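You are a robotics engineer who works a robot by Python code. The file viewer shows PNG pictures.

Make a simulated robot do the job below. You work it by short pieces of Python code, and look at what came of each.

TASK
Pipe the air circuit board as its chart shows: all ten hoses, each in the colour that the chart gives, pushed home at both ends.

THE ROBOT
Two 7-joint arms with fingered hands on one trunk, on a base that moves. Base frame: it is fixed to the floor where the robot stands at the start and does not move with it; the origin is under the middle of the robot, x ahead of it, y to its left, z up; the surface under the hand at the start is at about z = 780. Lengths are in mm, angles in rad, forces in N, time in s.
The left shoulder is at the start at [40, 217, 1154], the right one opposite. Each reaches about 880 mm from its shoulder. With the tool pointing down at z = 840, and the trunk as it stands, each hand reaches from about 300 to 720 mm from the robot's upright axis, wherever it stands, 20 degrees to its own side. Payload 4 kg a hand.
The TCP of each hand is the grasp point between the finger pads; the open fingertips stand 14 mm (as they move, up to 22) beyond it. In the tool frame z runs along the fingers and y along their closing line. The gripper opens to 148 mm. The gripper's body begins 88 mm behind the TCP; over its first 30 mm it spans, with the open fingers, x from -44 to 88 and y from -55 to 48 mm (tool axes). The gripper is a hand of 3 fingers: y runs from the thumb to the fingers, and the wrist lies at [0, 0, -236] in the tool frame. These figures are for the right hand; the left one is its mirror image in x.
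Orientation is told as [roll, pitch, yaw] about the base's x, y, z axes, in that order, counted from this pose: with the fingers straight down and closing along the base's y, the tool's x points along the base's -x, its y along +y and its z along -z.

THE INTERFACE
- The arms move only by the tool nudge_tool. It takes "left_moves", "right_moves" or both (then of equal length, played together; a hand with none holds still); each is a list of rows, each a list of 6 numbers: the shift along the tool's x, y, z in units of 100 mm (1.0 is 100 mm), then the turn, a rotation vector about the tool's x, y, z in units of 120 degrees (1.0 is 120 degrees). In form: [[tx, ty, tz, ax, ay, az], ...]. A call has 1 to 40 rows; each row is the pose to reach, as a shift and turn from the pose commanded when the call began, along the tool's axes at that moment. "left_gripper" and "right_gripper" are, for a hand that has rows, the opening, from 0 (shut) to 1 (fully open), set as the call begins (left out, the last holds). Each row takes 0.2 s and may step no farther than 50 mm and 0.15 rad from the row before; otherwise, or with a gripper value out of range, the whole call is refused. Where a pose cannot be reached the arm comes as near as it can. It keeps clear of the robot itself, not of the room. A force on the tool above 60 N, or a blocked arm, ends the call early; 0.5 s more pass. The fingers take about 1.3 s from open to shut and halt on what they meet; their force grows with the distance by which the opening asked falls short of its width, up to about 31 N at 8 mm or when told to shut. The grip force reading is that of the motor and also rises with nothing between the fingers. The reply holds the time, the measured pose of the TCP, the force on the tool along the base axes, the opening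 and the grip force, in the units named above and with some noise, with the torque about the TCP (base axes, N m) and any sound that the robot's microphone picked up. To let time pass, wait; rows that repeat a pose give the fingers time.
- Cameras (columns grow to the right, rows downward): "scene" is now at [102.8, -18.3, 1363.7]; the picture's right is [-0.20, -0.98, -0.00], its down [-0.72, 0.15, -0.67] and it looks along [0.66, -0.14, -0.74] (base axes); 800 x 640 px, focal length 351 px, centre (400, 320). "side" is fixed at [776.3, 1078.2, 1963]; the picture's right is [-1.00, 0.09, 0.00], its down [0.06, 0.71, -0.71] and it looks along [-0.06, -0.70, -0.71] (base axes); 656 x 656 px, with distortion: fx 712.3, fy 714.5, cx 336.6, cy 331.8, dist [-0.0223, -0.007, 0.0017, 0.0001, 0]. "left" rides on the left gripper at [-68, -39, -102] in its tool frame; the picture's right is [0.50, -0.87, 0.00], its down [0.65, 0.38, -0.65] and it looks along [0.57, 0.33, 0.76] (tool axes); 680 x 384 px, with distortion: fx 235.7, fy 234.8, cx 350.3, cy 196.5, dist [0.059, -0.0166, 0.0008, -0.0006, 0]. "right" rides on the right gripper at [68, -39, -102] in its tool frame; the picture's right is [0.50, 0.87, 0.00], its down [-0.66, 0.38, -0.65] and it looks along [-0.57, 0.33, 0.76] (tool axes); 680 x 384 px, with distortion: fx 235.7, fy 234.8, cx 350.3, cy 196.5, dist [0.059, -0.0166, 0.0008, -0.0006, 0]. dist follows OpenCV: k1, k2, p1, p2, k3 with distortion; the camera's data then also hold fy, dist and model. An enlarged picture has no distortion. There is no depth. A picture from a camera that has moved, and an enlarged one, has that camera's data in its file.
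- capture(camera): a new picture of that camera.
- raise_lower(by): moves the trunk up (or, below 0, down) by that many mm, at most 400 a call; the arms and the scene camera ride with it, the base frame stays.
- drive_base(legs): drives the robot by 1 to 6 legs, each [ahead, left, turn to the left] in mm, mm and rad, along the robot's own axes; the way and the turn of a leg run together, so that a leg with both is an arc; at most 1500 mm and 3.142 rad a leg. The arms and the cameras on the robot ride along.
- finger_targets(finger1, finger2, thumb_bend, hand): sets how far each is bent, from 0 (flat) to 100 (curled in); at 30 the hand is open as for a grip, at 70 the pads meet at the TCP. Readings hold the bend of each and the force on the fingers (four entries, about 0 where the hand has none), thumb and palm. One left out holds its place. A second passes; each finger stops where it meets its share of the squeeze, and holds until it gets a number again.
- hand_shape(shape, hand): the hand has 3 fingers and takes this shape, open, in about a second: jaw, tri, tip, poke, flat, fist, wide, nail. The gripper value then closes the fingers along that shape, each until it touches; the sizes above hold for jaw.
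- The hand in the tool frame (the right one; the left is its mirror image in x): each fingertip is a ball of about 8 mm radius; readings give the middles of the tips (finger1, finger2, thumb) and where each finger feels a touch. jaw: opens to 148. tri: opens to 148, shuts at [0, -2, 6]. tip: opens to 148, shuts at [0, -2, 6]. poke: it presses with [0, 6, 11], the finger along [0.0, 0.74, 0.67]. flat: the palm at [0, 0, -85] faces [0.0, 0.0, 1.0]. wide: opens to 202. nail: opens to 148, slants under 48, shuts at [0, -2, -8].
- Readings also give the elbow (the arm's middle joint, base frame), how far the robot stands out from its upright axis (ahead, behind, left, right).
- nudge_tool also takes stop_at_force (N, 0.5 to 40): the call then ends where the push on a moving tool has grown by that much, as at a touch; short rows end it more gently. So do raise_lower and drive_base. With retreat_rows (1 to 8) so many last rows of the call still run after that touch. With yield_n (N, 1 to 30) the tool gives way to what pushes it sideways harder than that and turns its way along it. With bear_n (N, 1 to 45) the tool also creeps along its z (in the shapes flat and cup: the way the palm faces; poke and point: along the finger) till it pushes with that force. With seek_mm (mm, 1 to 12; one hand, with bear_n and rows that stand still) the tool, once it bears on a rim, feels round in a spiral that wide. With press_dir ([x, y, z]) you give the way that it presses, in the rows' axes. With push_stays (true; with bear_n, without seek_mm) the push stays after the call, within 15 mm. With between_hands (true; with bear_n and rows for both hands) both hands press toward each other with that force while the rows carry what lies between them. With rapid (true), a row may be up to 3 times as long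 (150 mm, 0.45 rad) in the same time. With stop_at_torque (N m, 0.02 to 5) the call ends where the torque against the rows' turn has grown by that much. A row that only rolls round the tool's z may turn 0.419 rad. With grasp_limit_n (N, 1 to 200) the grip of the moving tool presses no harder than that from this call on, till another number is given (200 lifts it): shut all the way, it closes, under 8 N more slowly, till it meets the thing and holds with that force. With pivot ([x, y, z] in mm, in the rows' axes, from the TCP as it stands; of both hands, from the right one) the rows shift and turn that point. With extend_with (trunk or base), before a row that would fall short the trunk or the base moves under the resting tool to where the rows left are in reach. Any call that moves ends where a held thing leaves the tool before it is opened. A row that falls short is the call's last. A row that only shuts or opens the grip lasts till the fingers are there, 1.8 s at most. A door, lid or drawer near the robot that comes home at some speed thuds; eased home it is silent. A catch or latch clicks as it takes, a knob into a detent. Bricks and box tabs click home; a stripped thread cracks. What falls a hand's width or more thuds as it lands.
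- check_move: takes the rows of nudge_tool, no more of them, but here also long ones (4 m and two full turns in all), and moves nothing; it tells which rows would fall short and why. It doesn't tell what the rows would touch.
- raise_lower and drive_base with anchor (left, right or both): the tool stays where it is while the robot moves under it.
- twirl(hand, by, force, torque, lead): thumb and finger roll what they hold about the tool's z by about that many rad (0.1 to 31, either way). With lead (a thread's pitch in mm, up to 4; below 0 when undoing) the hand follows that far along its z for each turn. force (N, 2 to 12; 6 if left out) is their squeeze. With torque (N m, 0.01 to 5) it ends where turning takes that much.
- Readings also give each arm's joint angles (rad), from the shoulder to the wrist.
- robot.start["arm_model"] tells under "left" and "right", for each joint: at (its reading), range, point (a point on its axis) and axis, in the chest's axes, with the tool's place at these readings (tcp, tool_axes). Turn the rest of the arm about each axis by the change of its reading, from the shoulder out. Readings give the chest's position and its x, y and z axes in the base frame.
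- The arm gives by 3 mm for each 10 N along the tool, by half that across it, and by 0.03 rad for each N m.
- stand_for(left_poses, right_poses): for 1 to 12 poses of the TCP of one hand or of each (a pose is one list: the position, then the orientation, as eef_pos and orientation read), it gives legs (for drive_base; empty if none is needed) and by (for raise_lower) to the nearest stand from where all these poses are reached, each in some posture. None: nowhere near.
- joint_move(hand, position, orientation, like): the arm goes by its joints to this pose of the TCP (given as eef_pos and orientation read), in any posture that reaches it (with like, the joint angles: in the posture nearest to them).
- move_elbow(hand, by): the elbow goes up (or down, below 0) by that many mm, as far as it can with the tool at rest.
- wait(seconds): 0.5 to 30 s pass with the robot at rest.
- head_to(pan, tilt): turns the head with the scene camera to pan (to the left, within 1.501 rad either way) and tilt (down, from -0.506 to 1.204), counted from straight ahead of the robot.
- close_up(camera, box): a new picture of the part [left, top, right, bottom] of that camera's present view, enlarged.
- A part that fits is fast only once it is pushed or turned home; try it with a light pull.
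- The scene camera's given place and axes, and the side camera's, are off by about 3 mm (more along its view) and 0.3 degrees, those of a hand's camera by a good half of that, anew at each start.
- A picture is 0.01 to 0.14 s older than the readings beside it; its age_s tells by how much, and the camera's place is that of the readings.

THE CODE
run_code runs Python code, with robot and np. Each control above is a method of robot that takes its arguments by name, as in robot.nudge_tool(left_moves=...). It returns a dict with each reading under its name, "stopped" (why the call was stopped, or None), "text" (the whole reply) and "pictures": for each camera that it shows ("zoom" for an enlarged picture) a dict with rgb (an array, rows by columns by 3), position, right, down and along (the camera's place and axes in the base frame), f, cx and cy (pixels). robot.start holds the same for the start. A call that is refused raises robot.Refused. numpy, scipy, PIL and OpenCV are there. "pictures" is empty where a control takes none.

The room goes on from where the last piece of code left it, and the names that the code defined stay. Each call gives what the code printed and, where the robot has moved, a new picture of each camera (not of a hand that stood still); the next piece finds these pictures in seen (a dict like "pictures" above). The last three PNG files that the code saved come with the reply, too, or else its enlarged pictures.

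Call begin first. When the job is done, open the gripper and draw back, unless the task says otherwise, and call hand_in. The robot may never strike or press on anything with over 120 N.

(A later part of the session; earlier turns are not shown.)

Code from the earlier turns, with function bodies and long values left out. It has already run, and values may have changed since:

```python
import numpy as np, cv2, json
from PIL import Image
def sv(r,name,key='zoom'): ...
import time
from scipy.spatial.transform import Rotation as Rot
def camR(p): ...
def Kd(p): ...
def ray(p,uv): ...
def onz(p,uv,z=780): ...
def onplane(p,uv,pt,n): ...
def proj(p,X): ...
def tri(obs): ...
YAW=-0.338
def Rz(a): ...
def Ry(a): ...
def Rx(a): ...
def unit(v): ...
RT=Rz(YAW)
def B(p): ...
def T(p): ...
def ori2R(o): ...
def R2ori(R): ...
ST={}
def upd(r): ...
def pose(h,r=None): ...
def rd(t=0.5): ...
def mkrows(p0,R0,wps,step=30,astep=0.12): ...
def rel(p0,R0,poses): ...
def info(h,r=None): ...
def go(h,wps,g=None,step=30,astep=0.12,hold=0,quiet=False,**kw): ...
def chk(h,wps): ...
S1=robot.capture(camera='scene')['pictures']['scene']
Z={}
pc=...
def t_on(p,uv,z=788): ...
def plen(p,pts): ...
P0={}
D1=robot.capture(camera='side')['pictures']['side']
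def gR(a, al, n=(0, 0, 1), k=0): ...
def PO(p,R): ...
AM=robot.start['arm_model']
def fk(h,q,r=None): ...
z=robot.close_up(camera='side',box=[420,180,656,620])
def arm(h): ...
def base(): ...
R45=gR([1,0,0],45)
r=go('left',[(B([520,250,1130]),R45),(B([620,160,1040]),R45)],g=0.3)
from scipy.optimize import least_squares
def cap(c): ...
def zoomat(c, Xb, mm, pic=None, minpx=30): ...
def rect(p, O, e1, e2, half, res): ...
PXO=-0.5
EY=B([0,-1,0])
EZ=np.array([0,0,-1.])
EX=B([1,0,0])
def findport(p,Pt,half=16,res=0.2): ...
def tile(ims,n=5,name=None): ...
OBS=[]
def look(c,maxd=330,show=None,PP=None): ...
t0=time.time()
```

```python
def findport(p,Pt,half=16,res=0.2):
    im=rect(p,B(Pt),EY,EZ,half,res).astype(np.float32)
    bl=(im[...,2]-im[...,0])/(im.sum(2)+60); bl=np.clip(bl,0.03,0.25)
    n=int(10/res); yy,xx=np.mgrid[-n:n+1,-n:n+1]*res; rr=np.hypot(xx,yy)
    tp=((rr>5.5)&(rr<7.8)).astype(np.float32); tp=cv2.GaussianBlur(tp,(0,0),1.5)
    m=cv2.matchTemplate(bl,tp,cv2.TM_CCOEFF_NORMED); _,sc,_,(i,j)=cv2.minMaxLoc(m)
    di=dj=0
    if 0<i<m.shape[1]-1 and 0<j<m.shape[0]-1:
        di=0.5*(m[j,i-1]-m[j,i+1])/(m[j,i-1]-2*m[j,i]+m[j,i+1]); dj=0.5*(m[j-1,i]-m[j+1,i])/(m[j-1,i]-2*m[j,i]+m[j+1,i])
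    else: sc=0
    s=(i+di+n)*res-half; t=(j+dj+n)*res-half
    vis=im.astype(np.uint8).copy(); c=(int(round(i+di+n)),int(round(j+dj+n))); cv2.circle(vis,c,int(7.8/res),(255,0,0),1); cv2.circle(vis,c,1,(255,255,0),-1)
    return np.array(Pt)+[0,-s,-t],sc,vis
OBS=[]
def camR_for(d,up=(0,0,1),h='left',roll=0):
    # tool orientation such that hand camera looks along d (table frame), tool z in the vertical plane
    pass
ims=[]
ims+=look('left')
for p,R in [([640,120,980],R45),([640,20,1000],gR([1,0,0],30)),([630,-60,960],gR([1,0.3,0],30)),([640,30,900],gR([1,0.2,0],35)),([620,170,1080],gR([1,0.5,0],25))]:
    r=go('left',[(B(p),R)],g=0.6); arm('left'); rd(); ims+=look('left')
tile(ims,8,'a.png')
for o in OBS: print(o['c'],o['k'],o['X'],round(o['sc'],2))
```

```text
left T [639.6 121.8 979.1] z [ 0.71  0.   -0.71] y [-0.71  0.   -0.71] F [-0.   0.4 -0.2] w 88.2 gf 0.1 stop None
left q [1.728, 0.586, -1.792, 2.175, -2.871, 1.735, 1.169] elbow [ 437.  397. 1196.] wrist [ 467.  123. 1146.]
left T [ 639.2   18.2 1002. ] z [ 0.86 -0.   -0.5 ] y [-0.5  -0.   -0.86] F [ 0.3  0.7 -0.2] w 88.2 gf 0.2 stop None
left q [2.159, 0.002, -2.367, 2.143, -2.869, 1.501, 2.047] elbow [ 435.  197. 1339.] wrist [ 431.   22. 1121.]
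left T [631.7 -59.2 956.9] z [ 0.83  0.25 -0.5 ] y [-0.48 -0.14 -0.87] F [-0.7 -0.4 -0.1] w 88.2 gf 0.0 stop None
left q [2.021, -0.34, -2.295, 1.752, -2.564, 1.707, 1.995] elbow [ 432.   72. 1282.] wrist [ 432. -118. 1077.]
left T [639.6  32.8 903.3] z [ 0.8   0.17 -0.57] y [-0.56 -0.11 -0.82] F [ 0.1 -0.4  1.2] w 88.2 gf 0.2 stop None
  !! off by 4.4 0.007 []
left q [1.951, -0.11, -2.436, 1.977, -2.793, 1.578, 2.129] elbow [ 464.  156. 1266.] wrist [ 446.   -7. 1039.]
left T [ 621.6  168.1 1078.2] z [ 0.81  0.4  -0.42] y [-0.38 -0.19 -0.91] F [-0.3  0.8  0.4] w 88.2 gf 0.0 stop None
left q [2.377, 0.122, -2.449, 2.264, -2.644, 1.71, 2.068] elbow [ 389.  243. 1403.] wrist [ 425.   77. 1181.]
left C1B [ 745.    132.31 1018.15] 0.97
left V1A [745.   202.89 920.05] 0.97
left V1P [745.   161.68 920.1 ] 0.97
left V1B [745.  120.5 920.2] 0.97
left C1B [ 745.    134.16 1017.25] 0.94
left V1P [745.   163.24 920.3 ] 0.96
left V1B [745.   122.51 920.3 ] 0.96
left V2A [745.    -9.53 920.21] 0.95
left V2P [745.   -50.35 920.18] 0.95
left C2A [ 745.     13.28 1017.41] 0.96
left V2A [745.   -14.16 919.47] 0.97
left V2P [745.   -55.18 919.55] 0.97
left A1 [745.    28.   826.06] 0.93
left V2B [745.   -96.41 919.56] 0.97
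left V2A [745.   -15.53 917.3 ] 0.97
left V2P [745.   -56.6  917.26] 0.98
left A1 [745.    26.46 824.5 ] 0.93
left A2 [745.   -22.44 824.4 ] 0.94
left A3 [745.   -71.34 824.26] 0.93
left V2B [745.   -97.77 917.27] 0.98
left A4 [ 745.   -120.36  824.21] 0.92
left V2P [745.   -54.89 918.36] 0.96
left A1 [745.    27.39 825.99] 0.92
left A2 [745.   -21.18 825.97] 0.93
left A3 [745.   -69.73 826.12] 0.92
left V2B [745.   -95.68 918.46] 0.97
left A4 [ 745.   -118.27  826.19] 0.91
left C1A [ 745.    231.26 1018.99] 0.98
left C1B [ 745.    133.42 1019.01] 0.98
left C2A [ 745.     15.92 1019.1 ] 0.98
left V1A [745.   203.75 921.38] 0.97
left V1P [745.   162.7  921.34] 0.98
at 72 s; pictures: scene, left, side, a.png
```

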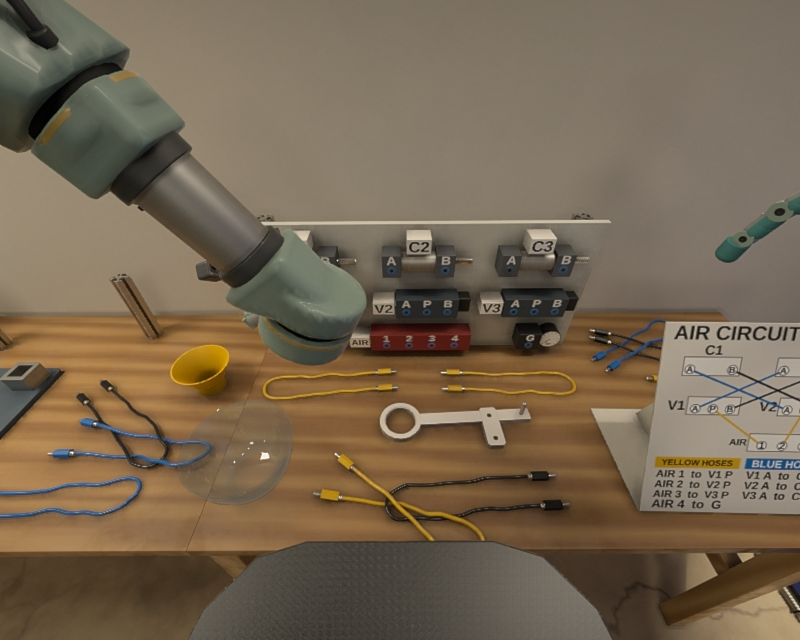

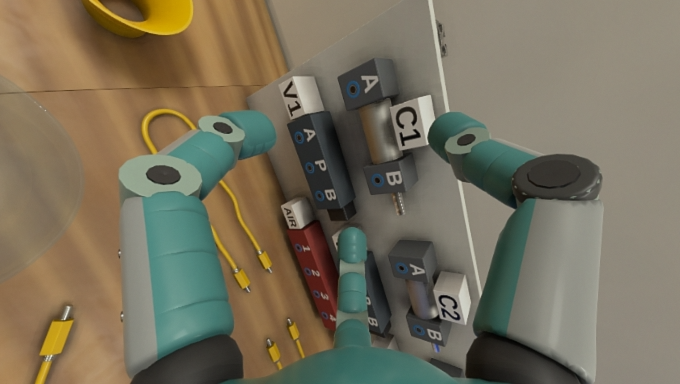

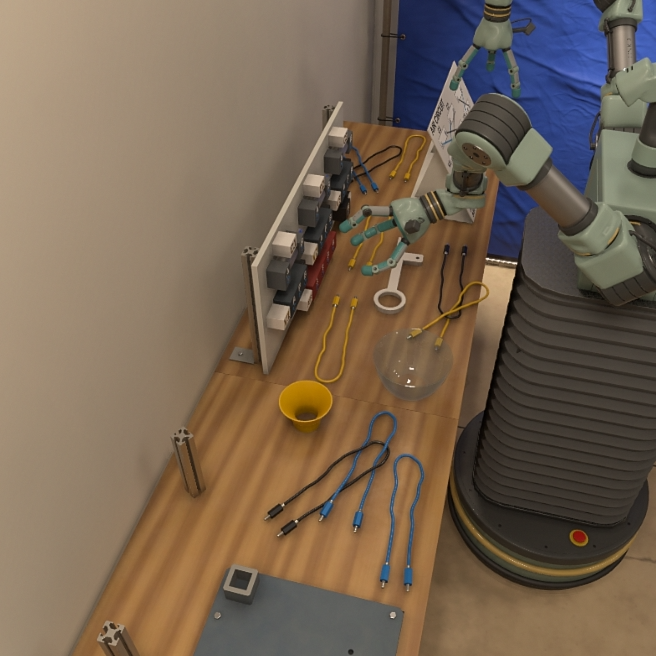

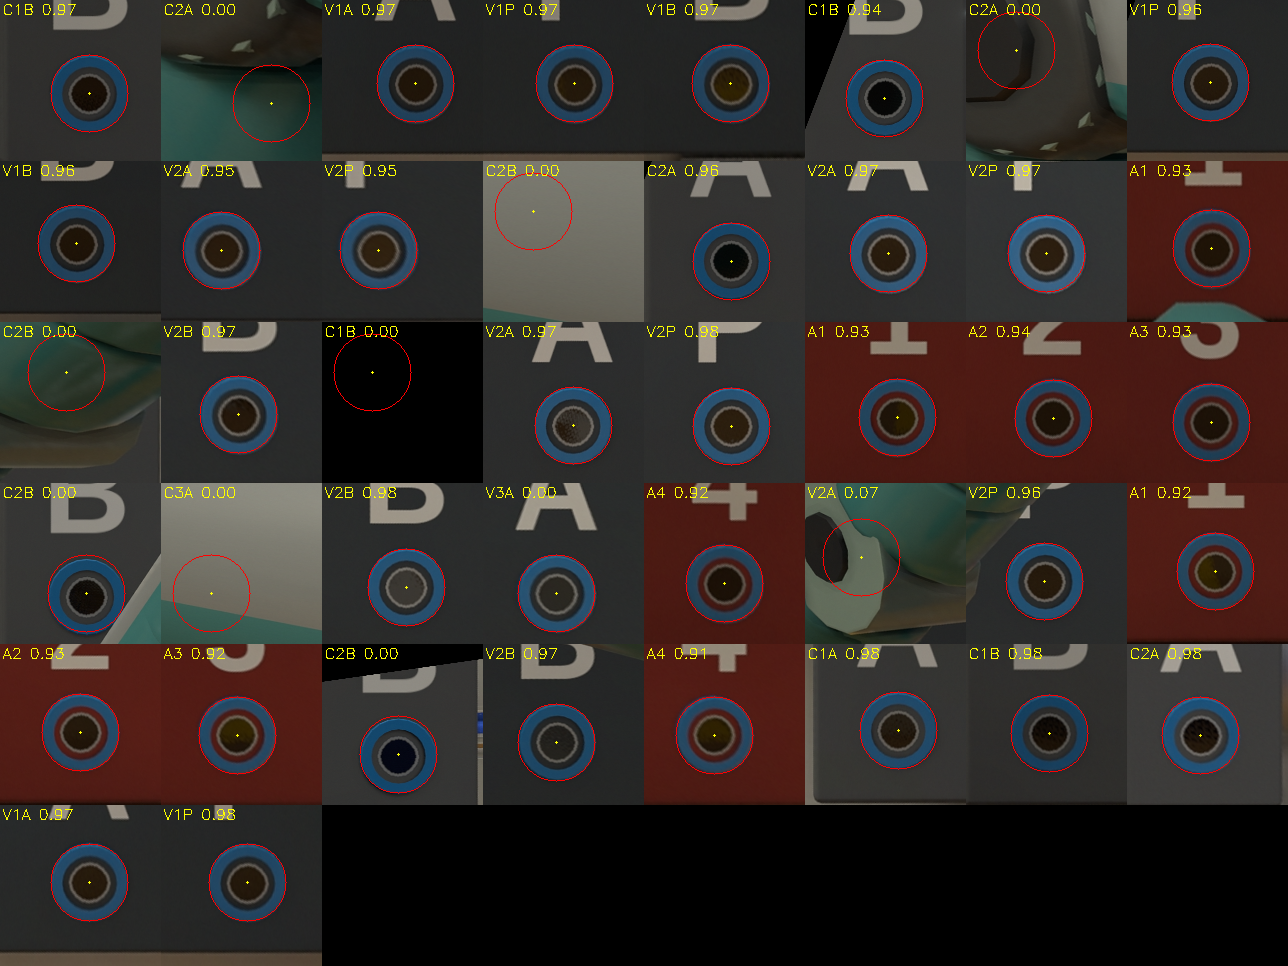

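```python
for k in P0: P0[k]=np.array([748.,P0[k][1],P0[k][2]-2])
ims=[]
for p,R in [([600,150,1060],gR([1,0,0],45,k=0)@Rz(0.9)),([600,130,1020],gR([1,0,0],45,k=0)@Rz(1.8))]:
    print(chk('left',[(B(p),R)]).split('\n')[0])
    r=go('left',[(B(p),R)],g=0.8); arm('left'); rd(); ims+=look('left')
r=go('left',[(B([560,300,1150]),gR([1,0,0],60))],g=0.3); arm('left')
print(chk('right',[(B([480,-250,1190]),gR([1,0,0],60)),(B([620,-180,1080]),R45)]))
tile(ims,8,'a.png')
```

```text
every row is in reach
left T [ 597.6  151.7 1060.2] z [ 0.71 -0.   -0.71] y [-0.44  0.78 -0.44] F [-0.6 -0.8 -0.3] w 117.2 gf 0.0 stop None
left q [2.36, 0.536, -2.283, 2.318, -2.45, 1.253, 0.677] elbow [ 362.  386. 1372.] wrist [ 427.  155. 1229.]
every row is in reach
left T [ 601.5  128.4 1019.4] z [ 0.71 -0.   -0.71] y [0.16 0.97 0.16] F [ 0.2  0.2 -0.9] w 117.2 gf 0.1 stop None
left q [2.265, 0.431, -2.318, 2.316, -2.581, 1.285, -0.077] elbow [ 396.  350. 1357.] wrist [ 430.  130. 1187.]
left T [ 558.2  301.  1149.3] z [ 0.5   0.   -0.86] y [-0.86 -0.   -0.5 ] F [ 0.5 -0.2 -0.1] w 43.6 gf 0.0 stop None
left q [2.485, 1.025, -2.032, 2.086, -1.95, 1.634, 0.515] elbow [ 259.  517. 1313.] wrist [ 435.  304. 1354.]
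every row is in reach
right fingertips at the last pose, as now bent (base frame): [[477.0, -434.0, 1048.0], [524.0, -300.0, 1048.0], [583.0, -396.0, 1135.0]]
at 82 s; pictures: scene, left, side, a.png
```

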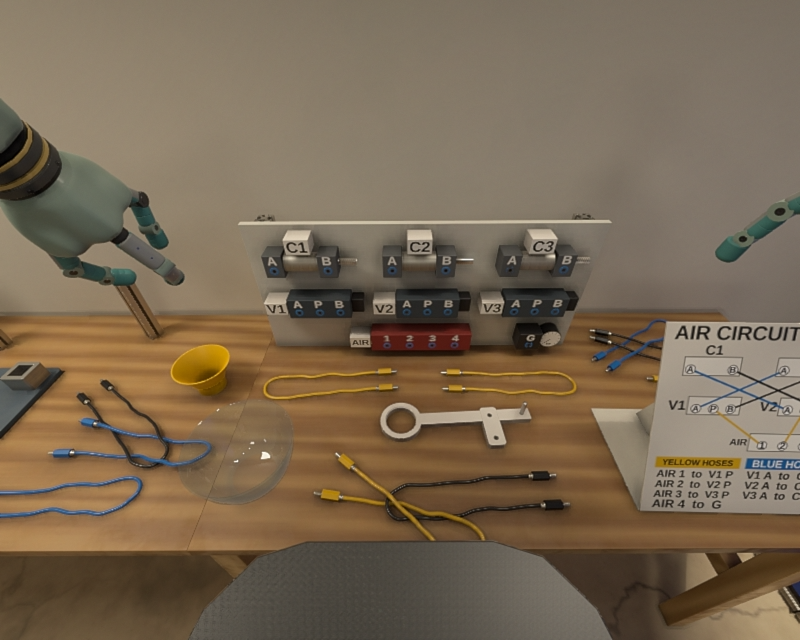

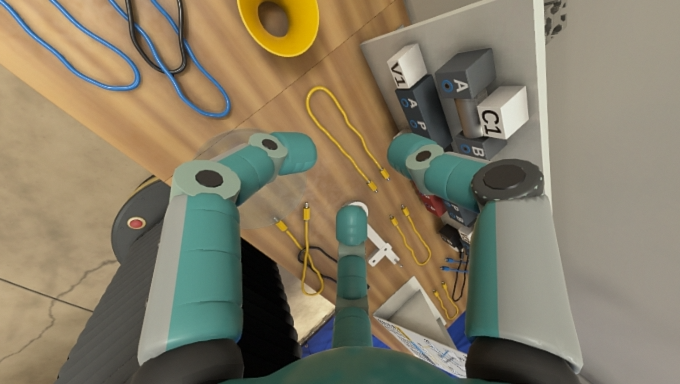

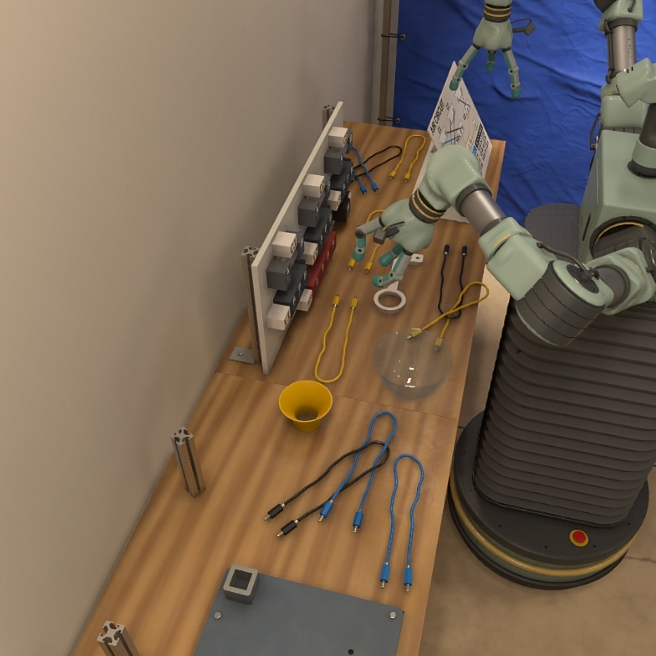

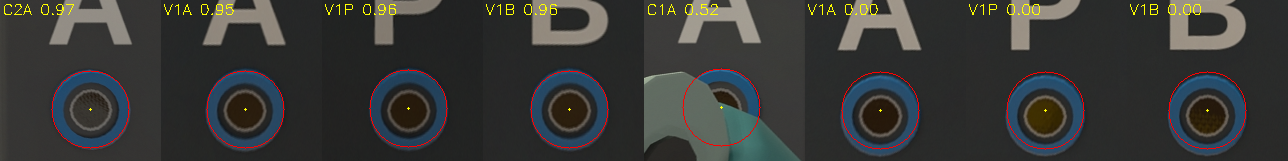

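```python
def look(c,maxd=330,show=None,PP=None):
    PP=PP or P0; pic=cap(c); ims=[]
    for k,Pt in PP.items():
        v=B(Pt)-pic['position']; d=np.linalg.norm(v)
        if d>maxd or v@EX/d<0.35: continue
        z=zoomat(c,B(Pt),22,pic)
        if z is None: continue
        X,sc,vis=findport(z,Pt,half=22); cv2.putText(vis,'%s %.2f'%(k,sc),(2,14),0,0.5,(255,255,0),1); ims.append(vis[::2,::2])
        if sc>0.88:
            o=np.array(z['position']); dv=camR(z).T@unit(B(X)-o)
            OBS.append(dict(c=c,k=k,o=o,R=camR(z),v=dv,sc=sc,X=X,t=ST['r']['t']))
    if show and ims: tile(ims,5,show)
    return ims
ims=look('left',maxd=400); ims+=look('scene',maxd=1200)
r=go('right',[(B([480,-250,1200]),gR([1,0,0],60)),(B([620,-180,1080]),R45)],g=0.6); arm('right'); rd(); ims+=look('right')
tile(ims,10,'a.png')
```

```text
right T [ 618.7 -179.5 1082.4] z [ 0.71 -0.   -0.71] y [-0.71  0.   -0.71] F [1.  0.  0.4] w 88.8 gf 0.0 stop None
right q [-0.785, 2.491, 0.908, 2.243, -2.375, 1.26, 1.363] elbow [ 349. -416. 1359.] wrist [ 448. -178. 1252.]
at 88 s; pictures: scene, right, side, a.png
```

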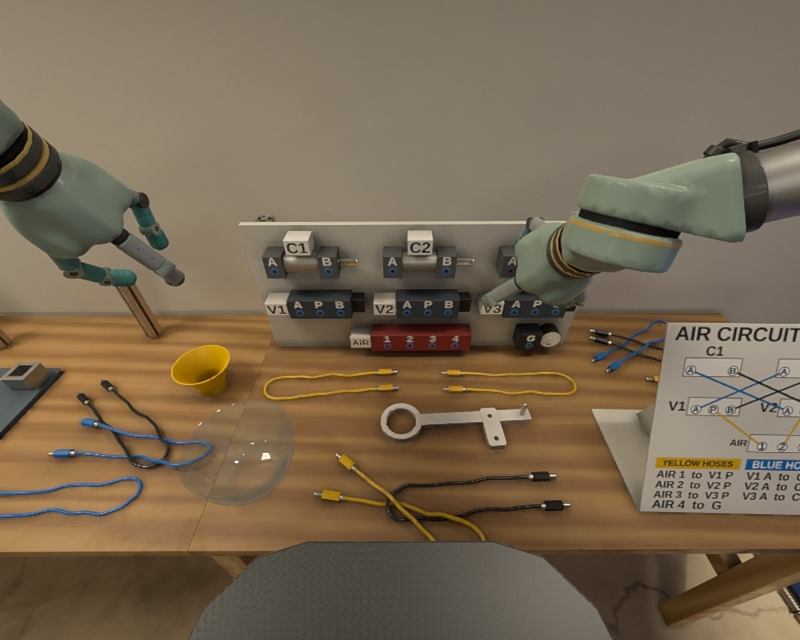

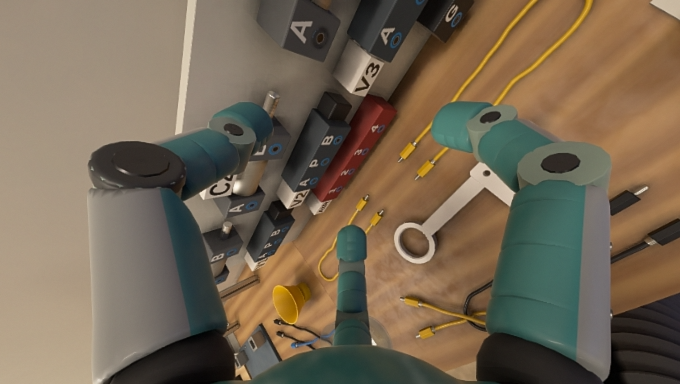

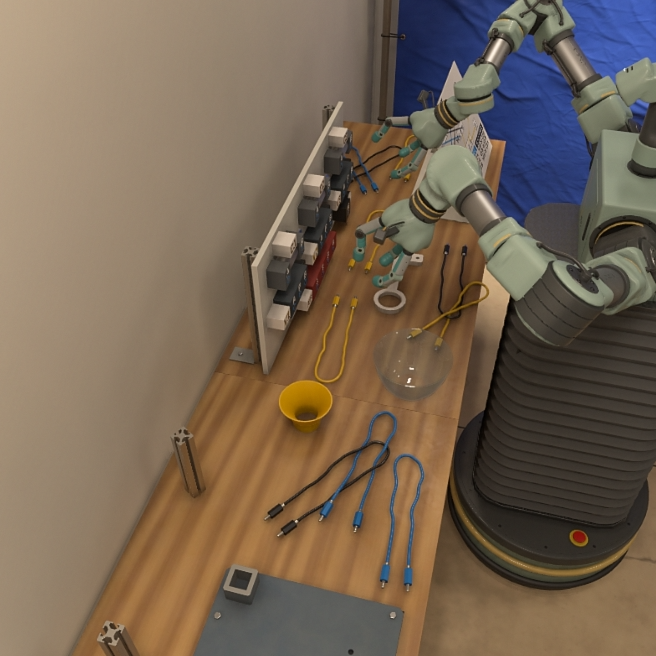

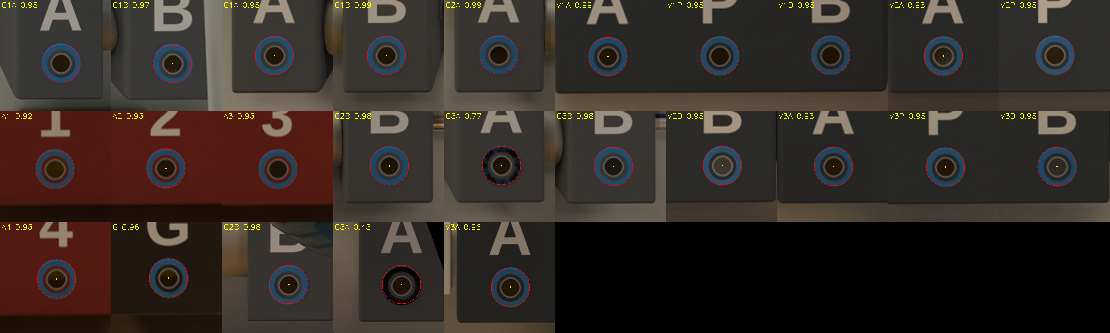

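```python
ims=[]
for p,R in [([630,-200,1000],gR([1,-0.4,0],35)),([640,-60,1000],gR([1,0,0],30)),([630,60,980],gR([1,-0.2,0],30)),([640,-10,910],gR([1,-0.2,0],35)),([620,-120,1020],gR([1,0,0],40)@Rz(-0.9)),([610,-120,1020],gR([1,0,0],40)@Rz(-1.7))]:
    print(chk('right',[(B(p),R)]).split('\n')[0])
    r=go('right',[(B(p),R)],g=0.7); arm('right'); rd(); ims+=look('right')
r=go('right',[(B([540,-200,1150]),gR([1,0,0],60))],g=0.3)
tile(ims,10,'a.png')
names=list(P0)
def unpack(x):
    cal={c:(x[6*i:6*i+3],x[6*i+3:6*i+6]) for i,c in enumerate(['left','right','scene'])}
    x0,sl=x[18:20]; ys=x[20:40]; zs=x[40:43]
    P={k:np.array([x0+sl*ys[i],ys[i],zs[0 if k[0] in 'AG' else 1 if k[0]=='V' else 2]]) for i,k in enumerate(names)}
    return cal,P
def resid(x,prior=True):
    cal,P=unpack(x); out=[]
    for o in OBS:
        dt,dr=cal[o['c']]; oo=o['o']+o['R']@dt; v=o['R']@Rot.from_rotvec(dr).as_matrix()@o['v']
        d=B(P[o['k']])-oo; out+=list(d-v*(d@v))
    if prior:
        for c in cal: out+=list(cal[c][0]/4*0.3)+list(cal[c][1]/0.008*0.3)
    return np.array(out)
x0=np.r_[np.zeros(18),748,0,[P0[k][1] for k in names],826,920,1019]
s=least_squares(resid,x0,x_scale='jac'); cal,P1=unpack(s.x)
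e=resid(s.x,False).reshape(-1,3); print('rms',np.sqrt((e**2).sum(1).mean()),'max',np.linalg.norm(e,axis=1).max(),len(e))
for c in cal: print(c,cal[c][0],np.degrees(cal[c][1]))
print('slope',s.x[19]*1000)
for k in sorted(P1): print(k,P1[k])
```

```text
right hand would fall short: row 1 (row 1: joint 2, 5 at its end (1 is at the shoulder); short by 24.0 mm and 0.105 rad; another posture of the arm reaches the last pose; with extend_with the robot looks for a place from which the rows are in reach)
right T [ 626.8 -197.5 1020.5] z [ 0.76 -0.22 -0.61] y [-0.59  0.17 -0.79] F [-0.1  0.5  0.1] w 101.1 gf 0.1 stop None
  !! off by 20.9 0.112 ['right hand out of reach, approached as far as the arm can: row 4 (row 4: joint 2, 5 at its end (1 is at the shoulder); short by 23.0 mm and 0.105 rad)']
right q [-1.072, 2.564, 0.993, 2.285, -2.847, 1.773, 1.55] elbow [ 409. -391. 1293.] wrist [ 444. -144. 1168.]
right hand would fall short: row 1 (row 1: joint 2, 5 at its end (1 is at the shoulder); short by 138.0 mm and 0.297 rad; another posture of the arm reaches the last pose; with extend_with the robot looks for a place from which the rows are in reach)
right T [ 628.  -194.  1019.2] z [ 0.76 -0.22 -0.61] y [-0.59  0.16 -0.79] F [ 0.2  0.3 -1. ] w 101.1 gf 0.0 stop None
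  !! off by 135.9 0.307 ['right hand out of reach, approached as far as the arm can: row 1 (row 1: joint 2, 5 at its end (1 is at the shoulder); short by 25.0 mm and 0.052 rad)']
right q [-1.094, 2.562, 1.014, 2.279, -2.861, 1.785, 1.527] elbow [ 411. -392. 1288.] wrist [ 445. -142. 1168.]
right hand would fall short: row 1 (row 1: joint 2, 5 at its end (1 is at the shoulder); short by 254.0 mm and 0.175 rad; another posture of the arm reaches the last pose; with extend_with the robot looks for a place from which the rows are in reach)
right T [ 627.5 -191.  1020.8] z [ 0.76 -0.21 -0.62] y [-0.6   0.16 -0.79] F [-0.2  0.6 -0.9] w 101.1 gf 0.0 stop None
  !! off by 254.3 0.16 ['right hand out of reach, approached as far as the arm can: row 1 (row 1: joint 2, 5 at its end (1 is at the shoulder); short by 27.0 mm and 0.017 rad)']
right q [-1.094, 2.571, 1.018, 2.278, -2.857, 1.789, 1.529] elbow [ 412. -388. 1289.] wrist [ 444. -138. 1169.]
right hand would fall short: row 1 (row 1: joint 1, 2, 5 at its end (1 is at the shoulder); short by 210.0 mm and 0.087 rad; another posture of the arm reaches the last pose; with extend_with the robot looks for a place from which the rows are in reach)
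right T [ 630.4 -183.4 1017.3] z [ 0.75 -0.2  -0.63] y [-0.61  0.16 -0.78] F [-0.3 -0.4 -0.7] w 101.1 gf 0.1 stop None
  !! off by 204.2 0.099 ['right hand out of reach, approached as far as the arm can: row 1 (row 1: joint 1, 2, 5 at its end (1 is at the shoulder); short by 19.0 mm and 0.035 rad)']
right q [-1.143, 2.562, 1.091, 2.257, -2.855, 1.822, 1.464] elbow [ 417. -392. 1274.] wrist [ 449. -134. 1169.]
right hand would fall short: row 1, 2 (row 1: joint 1, 2, 5 at its end (1 is at the shoulder); short by 18.0 mm and 0.279 rad; another posture of the arm reaches the last pose; with extend_with the robot looks for a place from which the rows are in reach)
right T [ 629.2 -170.7 1019.9] z [ 0.76 -0.15 -0.63] y [-0.65 -0.1  -0.75] F [-1.   0.1  0.3] w 101.1 gf 0.1 stop None
  !! off by 51.5 0.815 ['right hand out of reach, approached as far as the arm can: row 3 (row 3: joint 1, 2, 5 at its end (1 is at the shoulder); short by 5.0 mm and 0.052 rad)']
right q [-1.148, 2.559, 1.107, 2.272, -2.857, 1.78, 1.225] elbow [ 417. -392. 1273.] wrist [ 444. -133. 1171.]
right hand would fall short: row 1, 2 (row 1: joint 1, 2, 5 at its end (1 is at the shoulder); short by 19.0 mm and 0.541 rad; another posture of the arm reaches the last pose; with extend_with the robot looks for a place from which the rows are in reach)
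right T [ 625.2 -163.3 1021. ] z [ 0.77 -0.12 -0.62] y [-0.62 -0.38 -0.69] F [-0.1  0.2 -0.2] w 101.1 gf 0.1 stop None
  !! off by 45.9 1.317 ['right hand out of reach, approached as far as the arm can: row 3 (row 3: joint 1, 2, 5 at its end (1 is at the shoulder); short by 4.0 mm and 0.052 rad)']
right q [-1.138, 2.559, 1.098, 2.293, -2.862, 1.751, 0.969] elbow [ 416. -392. 1276.] wrist [ 439. -134. 1171.]
right T [ 539.7 -201.1 1151.6] z [ 0.5   0.   -0.87] y [-0.87  0.   -0.5 ] F [-0.1  0.5  0.2] w 42.4 gf 0.1 stop None
rms 0.6723108844783386 max 1.5905914140271784 85
left [-1.61  0.12 -1.6 ] [0.23 0.11 0.29]
right [-2.03  1.84  4.02] [0.02 0.06 0.21]
scene [1.91 3.1  4.13] [ 0.06 -0.12  0.4 ]
slope 3.2987946888355766
A1 [747.73  28.9  822.46]
A2 [747.56 -20.91 822.46]
A3 [747.4  -70.5  822.46]
A4 [ 747.24 -120.07  822.46]
C1A [ 748.4   233.28 1016.36]
C1B [ 748.07  133.21 1016.36]
C2A [ 747.68   13.71 1016.36]
C2B [ 747.35  -86.19 1016.36]
C3A [ 774.97 8285.59 1016.36]
C3B [ 746.63 -304.31 1016.36]
G [ 746.7  -283.92  822.46]
V1A [748.31 205.27 916.77]
V1B [748.03 121.54 916.77]
V1P [748.17 163.55 916.77]
V2A [747.59 -13.72 916.77]
V2B [747.31 -97.62 916.77]
V2P [747.45 -55.88 916.77]
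V3A [ 746.87 -232.54  916.77]
V3B [ 746.59 -315.95  916.77]
V3P [ 746.73 -273.91  916.77]
at 99 s; pictures: scene, right, side, a.png
```

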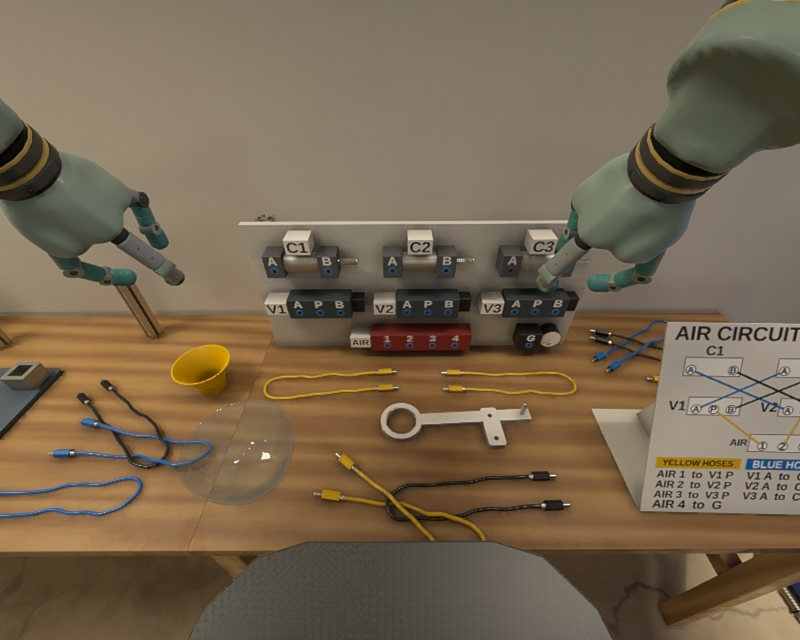

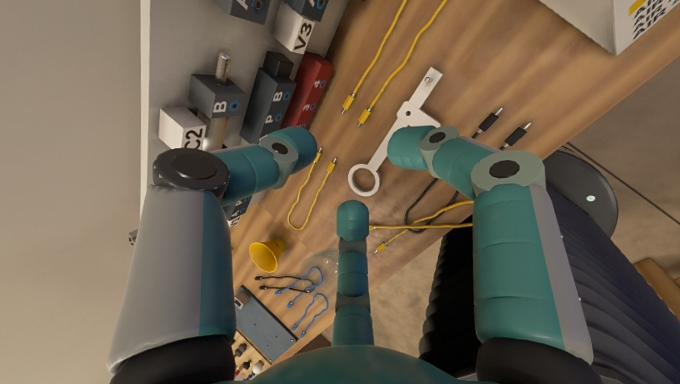

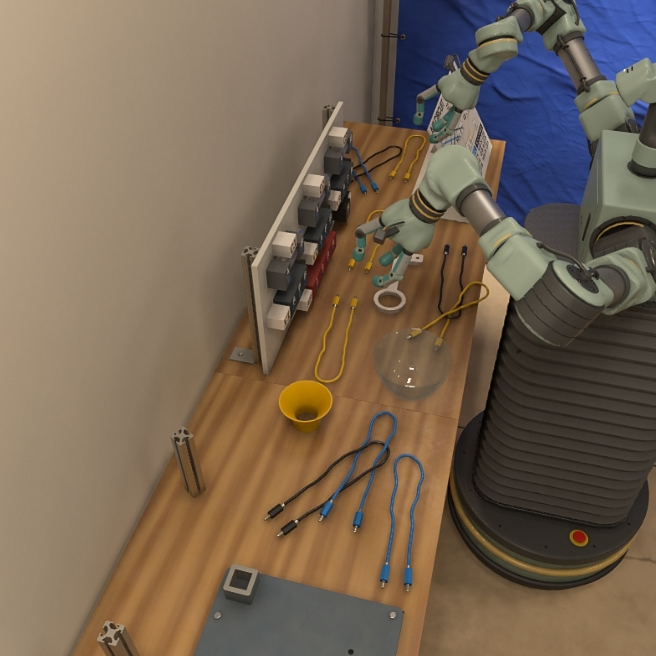

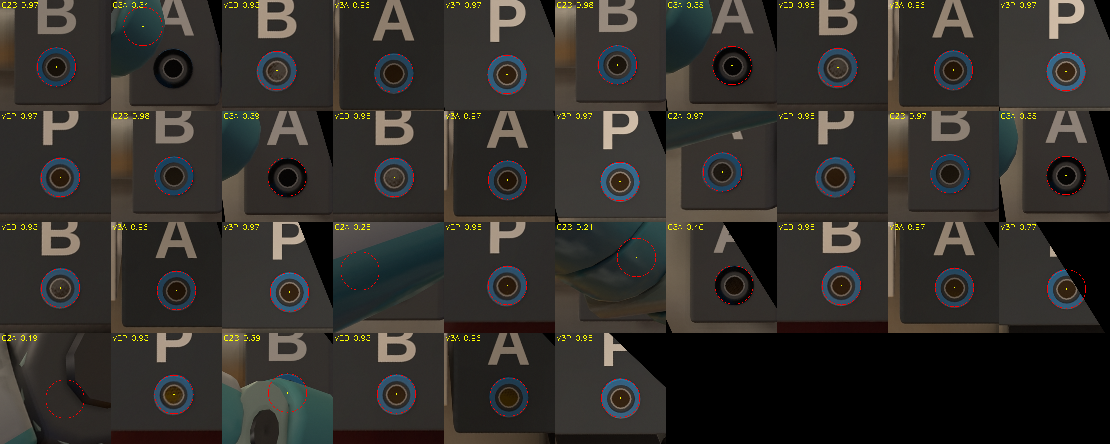

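```python
P1['C3A']=np.array([747.0,-204.8,1016.4]); PORT={k:v.copy() for k,v in P1.items()}
CAL=dict(cal); CAL['side']=(np.zeros(3),np.zeros(3))
def fixp(p,c):
    p=dict(p); R=camR(p); dt,dr=CAL[c]; p['raw']=(np.array(p['position']),R)
    p['position']=np.array(p['position'])+R@dt; R=R@Rot.from_rotvec(dr).as_matrix()
    p['right'],p['down'],p['along']=R[:,0],R[:,1],R[:,2]; return p
# side camera from ports
def rs(x):
    CAL['side']=(x[:3],x[3:]); q=fixp(Z['c'],'side'); out=[]
    for k,uv in pc.items(): out+=list(proj(q,B(PORT[k]))-np.array(uv)-0.5)
    return np.r_[out,x[:3]/3,x[3:]/0.005]
s=least_squares(rs,np.zeros(6),x_scale=[1,1,1,.001,.001,.001]); print(rs(s.x)[:24],CAL['side'])
def cap(c): return fixp(robot.capture(camera=c)['pictures'][c],c)
def zoomat(c,Xb,mm,pic=None,minpx=30):
    pic=pic or cap(c); uv=proj(pic,Xb); d=(np.array(Xb)-pic['position'])@camR(pic)[:,2]
    if d<20: return None
    H,W=pic['rgb'].shape[:2]; hh=max(mm*pic['f']/d,minpx); hw=hh*W/H
    if not(5<uv[0]<W-5 and 5<uv[1]<H-5): return None
    hw=min(hw,W/2);hh=min(hh,H/2)
    cx=np.clip(uv[0],hw,W-hw); cy=np.clip(uv[1],hh,H-hh)
    box=[int(max(0,cx-hw)),int(max(0,cy-hh)),int(min(W,cx+hw)),int(min(H,cy+hh))]
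    return fixp(robot.close_up(camera=c,box=box)['pictures']['zoom'],c)
def topview(p,x,y,z,half,res,grid=10):
    # top view: up = +x (table), left = +y
    im=rect(p,B([x,y,z]),EY,-EX,half,res).copy(); h1,h2=(half,half) if np.isscalar(half) else half
    ov=im.copy()
    for gy in np.arange(np.ceil((y-h1)/grid)*grid,y+h1,grid):
        u=int(round((y+h1-gy)/res)); cv2.line(ov,(u,0),(u,im.shape[0]),(255,255,255),1)
    for gx in np.arange(np.ceil((x-h2)/grid)*grid,x+h2,grid):
        v=int(round((x+h2-gx)/res)); cv2.line(ov,(0,v),(im.shape[1],v),(255,255,255),1)
    im=cv2.addWeighted(im,0.75,ov,0.25,0)
    st=grid*(1 if grid/res>=38 else 2)
    for gy in np.arange(np.ceil((y-h1)/st)*st,y+h1,st): cv2.putText(im,'%d'%gy,(int((y+h1-gy)/res)-12,12),0,0.4,(0,255,255),1)
    for gx in np.arange(np.ceil((x-h2)/st)*st,x+h2,st): cv2.putText(im,'%d'%gx,(0,int((x+h2-gx)/res)+4),0,0.4,(0,255,255),1)
    return im
ims=[]
for c in ('scene','side'):
    z=zoomat(c,B([680,30,785]),60); ims.append(topview(z,680,30,785,50,0.2))
tile(ims,2,'a.png')
def ik(h,p,R,q0,r=None):
    rg=np.array(AM[h]['range'])
    def f(q):
        a,Q,_=fk(h,q,r); return np.r_[(a-p)/100,Rot.from_matrix(R.T@Q).as_rotvec()*2,0.003*(q-q0)]
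    s=least_squares(f,np.clip(q0,rg[:,0]+.02,rg[:,1]-.02),bounds=(rg[:,0]+.01,rg[:,1]-.01),max_nfev=40)
    return s.x,np.linalg.norm(s.fun[:6])
def margin(h,q):
    rg=np.array(AM[h]['range']); return np.minimum(q-rg[:,0],rg[:,1]-q).min()
def iks(h,p,R,n=25,r=None,seed=0):
    rg=np.array(AM[h]['range']); rs_=np.random.RandomState(seed); out=[]
    for i in range(n):
        q,e=ik(h,p,R,rs_.uniform(rg[:,0],rg[:,1]),r)
        if e<0.01: out.append((margin(h,q),q,T(fk(h,q,r)[2][3])))
    return sorted(out,key=lambda x:-x[0])
for h,Pt in (('left',[730,100,920]),('right',[730,-150,920])):
    for m,q,e in iks(h,B(Pt),R45,30)[:12]: print(h,round(m,2),q,e.round())
```

```text
[-0.27 -0.9   0.75  2.14 -1.48 -0.9  -1.61  4.33  0.31 -1.93 -0.5  -0.47 -0.84  0.21 -0.06 -3.48  0.8  -1.34  0.9  -0.39  1.36  1.11  0.66  1.4 ] (array([-3.85, -8.46, 10.81]), array([-0., -0.,  0.]))
left 0.77 [ 1.09  0.39 -1.07  1.74  1.05 -1.88 -1.5 ] [ 434.  333. 1003.]
left 0.77 [ 1.17  0.42 -1.2   1.74  1.08 -1.81 -1.43] [ 440.  344. 1028.]
left 0.77 [ 1.2   0.43 -1.24  1.74  1.09 -1.79 -1.41] [ 443.  347. 1037.]
left 0.77 [ 1.32  0.46 -1.42  1.74  1.12 -1.69 -1.34] [ 450.  355. 1071.]
left 0.56 [ 0.82  0.16 -0.61  1.74  0.85 -2.07 -1.82] [402. 259. 923.]
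left 0.42 [ 0.74  0.02 -0.42  1.74  0.71 -2.1  -2.01] [387. 214. 902.]
left 0.34 [ 0.71 -0.07 -0.32  1.74  2.34  2.09 -0.41] [378. 186. 896.]
left 0.22 [ 0.85  0.19 -0.66  1.74  2.64  2.06 -0.01] [406. 271. 931.]
left 0.05 [ 0.66 -0.35 -0.    1.74  2.15  1.97 -0.7 ] [354.  94. 901.]
left 0.04 [ 0.66 -0.37  0.02  1.74  0.28 -1.96 -2.58] [353.  89. 903.]
left 0.01 [ 0.98  0.32 -0.9   1.74  2.85  1.97  0.26] [424. 313. 972.]
left 0.01 [ 1.55  0.46 -1.76  1.74 -2.85  1.48  1.08] [ 460.  354. 1140.]
right 0.72 [ 1.31  0.6  -1.41  1.79  1.1  -1.59 -1.42] [ 429. -395. 1078.]
right 0.72 [ 1.41  0.6  -1.55  1.79  1.11 -1.51 -1.37] [ 433. -397. 1104.]
right 0.72 [ 1.23  0.58 -1.29  1.79  1.1  -1.66 -1.47] [ 424. -390. 1054.]
right 0.72 [ 1.09  0.53 -1.07  1.79  1.07 -1.78 -1.56] [ 417. -377. 1014.]
right 0.64 [ 0.78  0.24 -0.5   1.79  0.9  -2.05 -1.92] [ 389. -287.  916.]
right 0.54 [ 0.73  0.14 -0.37  1.79  0.82 -2.08 -2.04] [ 382. -254.  901.]
right 0.37 [ 0.68 -0.03 -0.18  1.79  2.38  2.09 -0.54] [ 372. -199.  889.]
right 0.24 [ 0.76  0.21 -0.45  1.79  2.62  2.06 -0.21] [ 387. -276.  911.]
right 0.05 [ 0.68 -0.36  0.18  1.79  0.32 -1.98 -2.74] [359. -92. 905.]
right 0.04 [ 0.68 -0.36  0.19  1.79  2.16  1.98 -0.9 ] [359. -91. 905.]
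right 0.01 [ 0.69 -0.39  0.23  1.79  2.15  1.95 -0.93] [358. -81. 910.]
right 0.01 [ 1.5   0.6  -1.69  1.79 -2.85  1.43  1.  ] [ 437. -395. 1129.]
at 99 s; pictures: a.png
```

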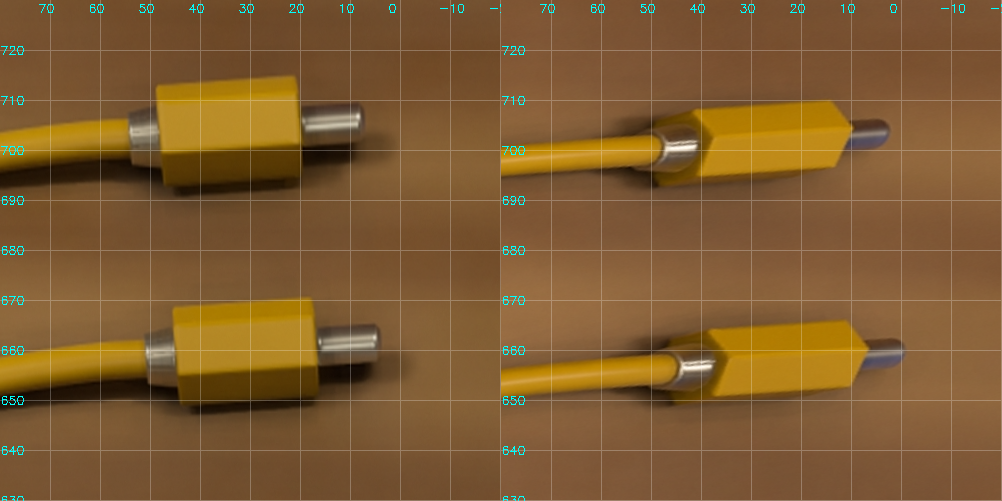

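```python
r=upd(robot.raise_lower(by=150)); base()
for h,y in (('left',300),('right',-280)):
    Pt=B([560,y,1230]); R=gR([1,0,0],50)
    q,e=ik(h,Pt,R,np.array([1.6,0.8,-1.6,2.0,1.1,-1.5,-1.3])); print(q,e)
    try:
        r=upd(robot.joint_move(hand=h,position=[float(x) for x in Pt],orientation=[float(x) for x in R2ori(R)],like=[float(x) for x in q])); info(h); arm(h)
    except robot.Refused as ex: print('refused',ex)
```

```text
base [80.1  3.2] 0.006 chest z 1303.0
[ 1.92  1.17 -1.57  2.34  1.79 -1.73 -1.42] 5.5029191493402e-06
left T [ 559.3  302.1 1229.6] z [ 0.64 -0.   -0.77] y [-0.77  0.   -0.64] F [0.3 0.  0.4] w 43.6 gf 0.0 stop None
left q [1.904, 1.185, -1.548, 2.353, 1.78, -1.735, -1.424] elbow [ 276.  548. 1362.] wrist [ 404.  304. 1412.]
[ 1.93  1.13 -1.59  2.36  1.76 -1.73 -1.36] 5.370150601909642e-06
right T [ 559.8 -279.7 1230.5] z [ 0.64  0.   -0.77] y [-0.77 -0.   -0.64] F [ 0.8 -0.1 -0.3] w 42.8 gf 0.1 stop None
right q [1.923, 1.124, -1.553, 2.361, 1.805, -1.773, -1.344] elbow [ 294. -531. 1370.] wrist [ 405. -278. 1415.]
at 114 s; pictures: scene, right, left, side
```

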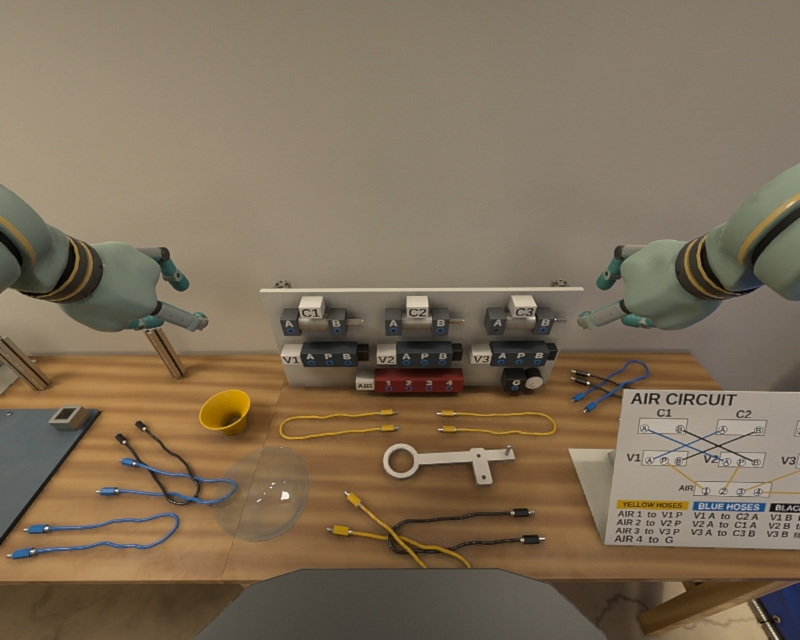

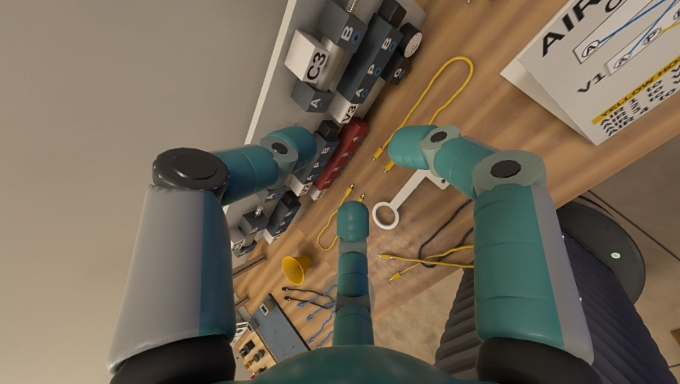

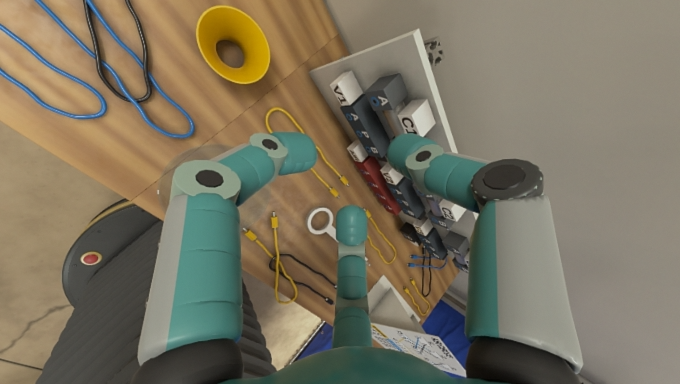

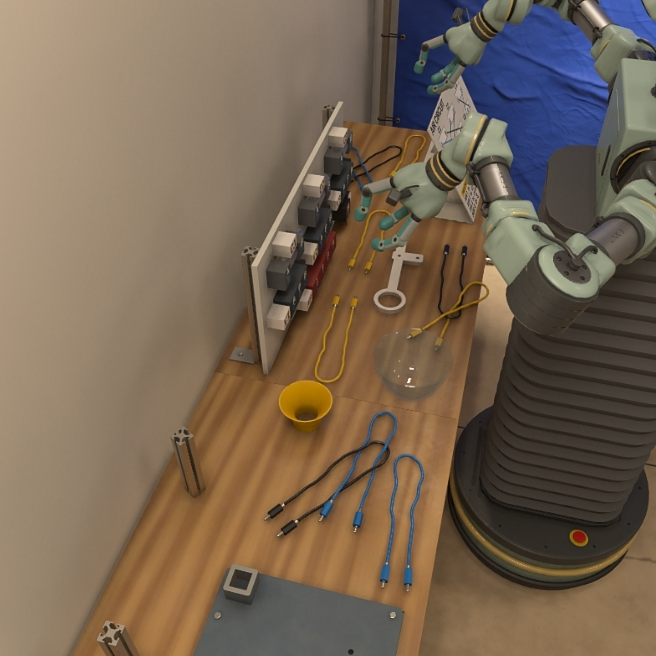

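```python
def faker(bx,by,cz,hd=0):
    return {'chest position':list(B([bx+4*np.cos(hd),by+4*np.sin(hd),cz])),'chest axes':(RT@Rz(hd)).T.tolist()}
PINCH=np.array([0,8.,6.])
def tcp_for(Pt,R,pin=PINCH): return B(Pt)-R@pin
QN=np.array([1.45,0.55,-1.55,1.75,1.1,-1.5,-1.35])
def best(h,p,R,r,q0=None):
    rg=np.array(AM[h]['range']); q0=QN if q0 is None else q0; mid=rg.mean(1); hw=(rg[:,1]-rg[:,0])/2
    def f(q):
        a,Q,pts=fk(h,q,r); m=np.minimum(q-rg[:,0],rg[:,1]-q)
        return np.r_[(a-p)/50,Rot.from_matrix(R.T@Q).as_rotvec()*4,0.05*np.maximum(0,0.6-m),0.0003*max(0,pts[5][2]+120-pts[3][2])]
    lo=rg[:,0]+.01;hi=rg[:,1]-.01; hi[5]=-0.05
    s=least_squares(f,np.clip(q0,lo+.01,hi-.01),bounds=(lo,hi),max_nfev=60)
    return s.x,np.linalg.norm(s.fun[:6]),T(fk(h,s.x,r)[2][3])
def scan(h,poses,bys,czs=(1150,),bx=80,hd=0):
    for by in bys:
        for cz in czs:
            out=[]
            for p,R in poses:
                q,e,el=best(h,p,R,faker(bx,by,cz,hd)); out.append('%s m%.2f j%d q7 %.1f el%s'%('ok ' if e<0.02 else 'BAD',margin(h,q),np.argmin(np.minimum(q-np.array(AM[h]['range'])[:,0],np.array(AM[h]['range'])[:,1]-q))+1,q[6],el.round().astype(int)))
            print(h,by,cz,' | '.join(out))
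Rg=gR([0.05,-1,0],45)
scan('right',[(tcp_for([659,32,788],Rg),Rg),(tcp_for(PORT['A1']-[14,0,0],R45),R45),(tcp_for(PORT['V1P']-[14,0,0],R45),R45)],[200,300,400,500],(1080,1180))
scan('left',[(tcp_for([659,32,788],Rg),Rg),(tcp_for(PORT['A1']-[14,0,0],R45),R45),(tcp_for(PORT['V1P']-[14,0,0],R45),R45)],[-100,0],(1080,1180))
```

```text
right 200 1080 ok  m0.44 j2 q7 0.2 el[ 486   -3 1069] | ok  m0.53 j3 q7 -1.2 el[ 439 -193 1108] | ok  m0.49 j3 q7 -1.1 el[ 462  -73 1198]
right 200 1180 ok  m0.39 j2 q7 0.1 el[ 470   16 1077] | ok  m0.64 j3 q7 -1.2 el[ 437 -187 1119] | ok  m0.55 j3 q7 -1.0 el[ 480  -76 1206]
right 300 1080 ok  m0.54 j3 q7 0.2 el[ 478    7 1074] | ok  m0.52 j3 q7 -1.5 el[ 391 -160 1104] | ok  m0.46 j3 q7 -1.2 el[ 436  -61 1193]
right 300 1180 ok  m0.65 j2 q7 0.1 el[ 468   23 1085] | ok  m0.69 j3 q7 -1.5 el[ 392 -152 1119] | ok  m0.54 j3 q7 -1.2 el[ 453  -65 1204]
right 400 1080 ok  m0.55 j3 q7 0.0 el[ 453   33 1075] | ok  m0.51 j3 q7 -1.8 el[ 344 -104 1099] | ok  m0.42 j3 q7 -1.5 el[ 394  -35 1183]
right 400 1180 ok  m0.74 j3 q7 -0.1 el[ 446   49 1085] | ok  m0.76 j3 q7 -1.8 el[ 348  -94 1119] | ok  m0.53 j3 q7 -1.4 el[ 409  -39 1201]
right 500 1080 ok  m0.55 j3 q7 -0.2 el[ 422   79 1073] | ok  m0.51 j3 q7 -2.3 el[ 311  -27 1093] | ok  m0.37 j3 q7 -1.8 el[ 347   12 1169]
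right 500 1180 ok  m0.79 j3 q7 -0.3 el[ 419   97 1085] | ok  m0.69 j7 q7 -2.3 el[ 320  -15 1119] | ok  m0.52 j3 q7 -1.7 el[ 360    9 1197]
left -100 1080 BAD m0.01 j7 q7 -3.0 el[ 421  314 1152] | ok  m0.53 j3 q7 -1.1 el[ 457  260 1109] | ok  m0.40 j3 q7 -1.5 el[ 383  353 1180]
left -100 1180 BAD m0.01 j7 q7 -3.0 el[ 436  303 1176] | ok  m0.62 j3 q7 -1.2 el[ 455  254 1119] | ok  m0.52 j3 q7 -1.4 el[ 397  357 1200]
left 0 1080 BAD m0.01 j7 q7 -3.0 el[ 455  353 1143] | ok  m0.54 j3 q7 -1.0 el[ 481  270 1111] | ok  m0.45 j3 q7 -1.3 el[ 428  384 1191]
left 0 1180 BAD m0.01 j7 q7 -3.0 el[ 465  341 1164] | ok  m0.60 j3 q7 -1.1 el[ 478  265 1118] | ok  m0.53 j3 q7 -1.2 el[ 444  388 1203]
at 114 s; pictures: none, as the robot has not moved
```

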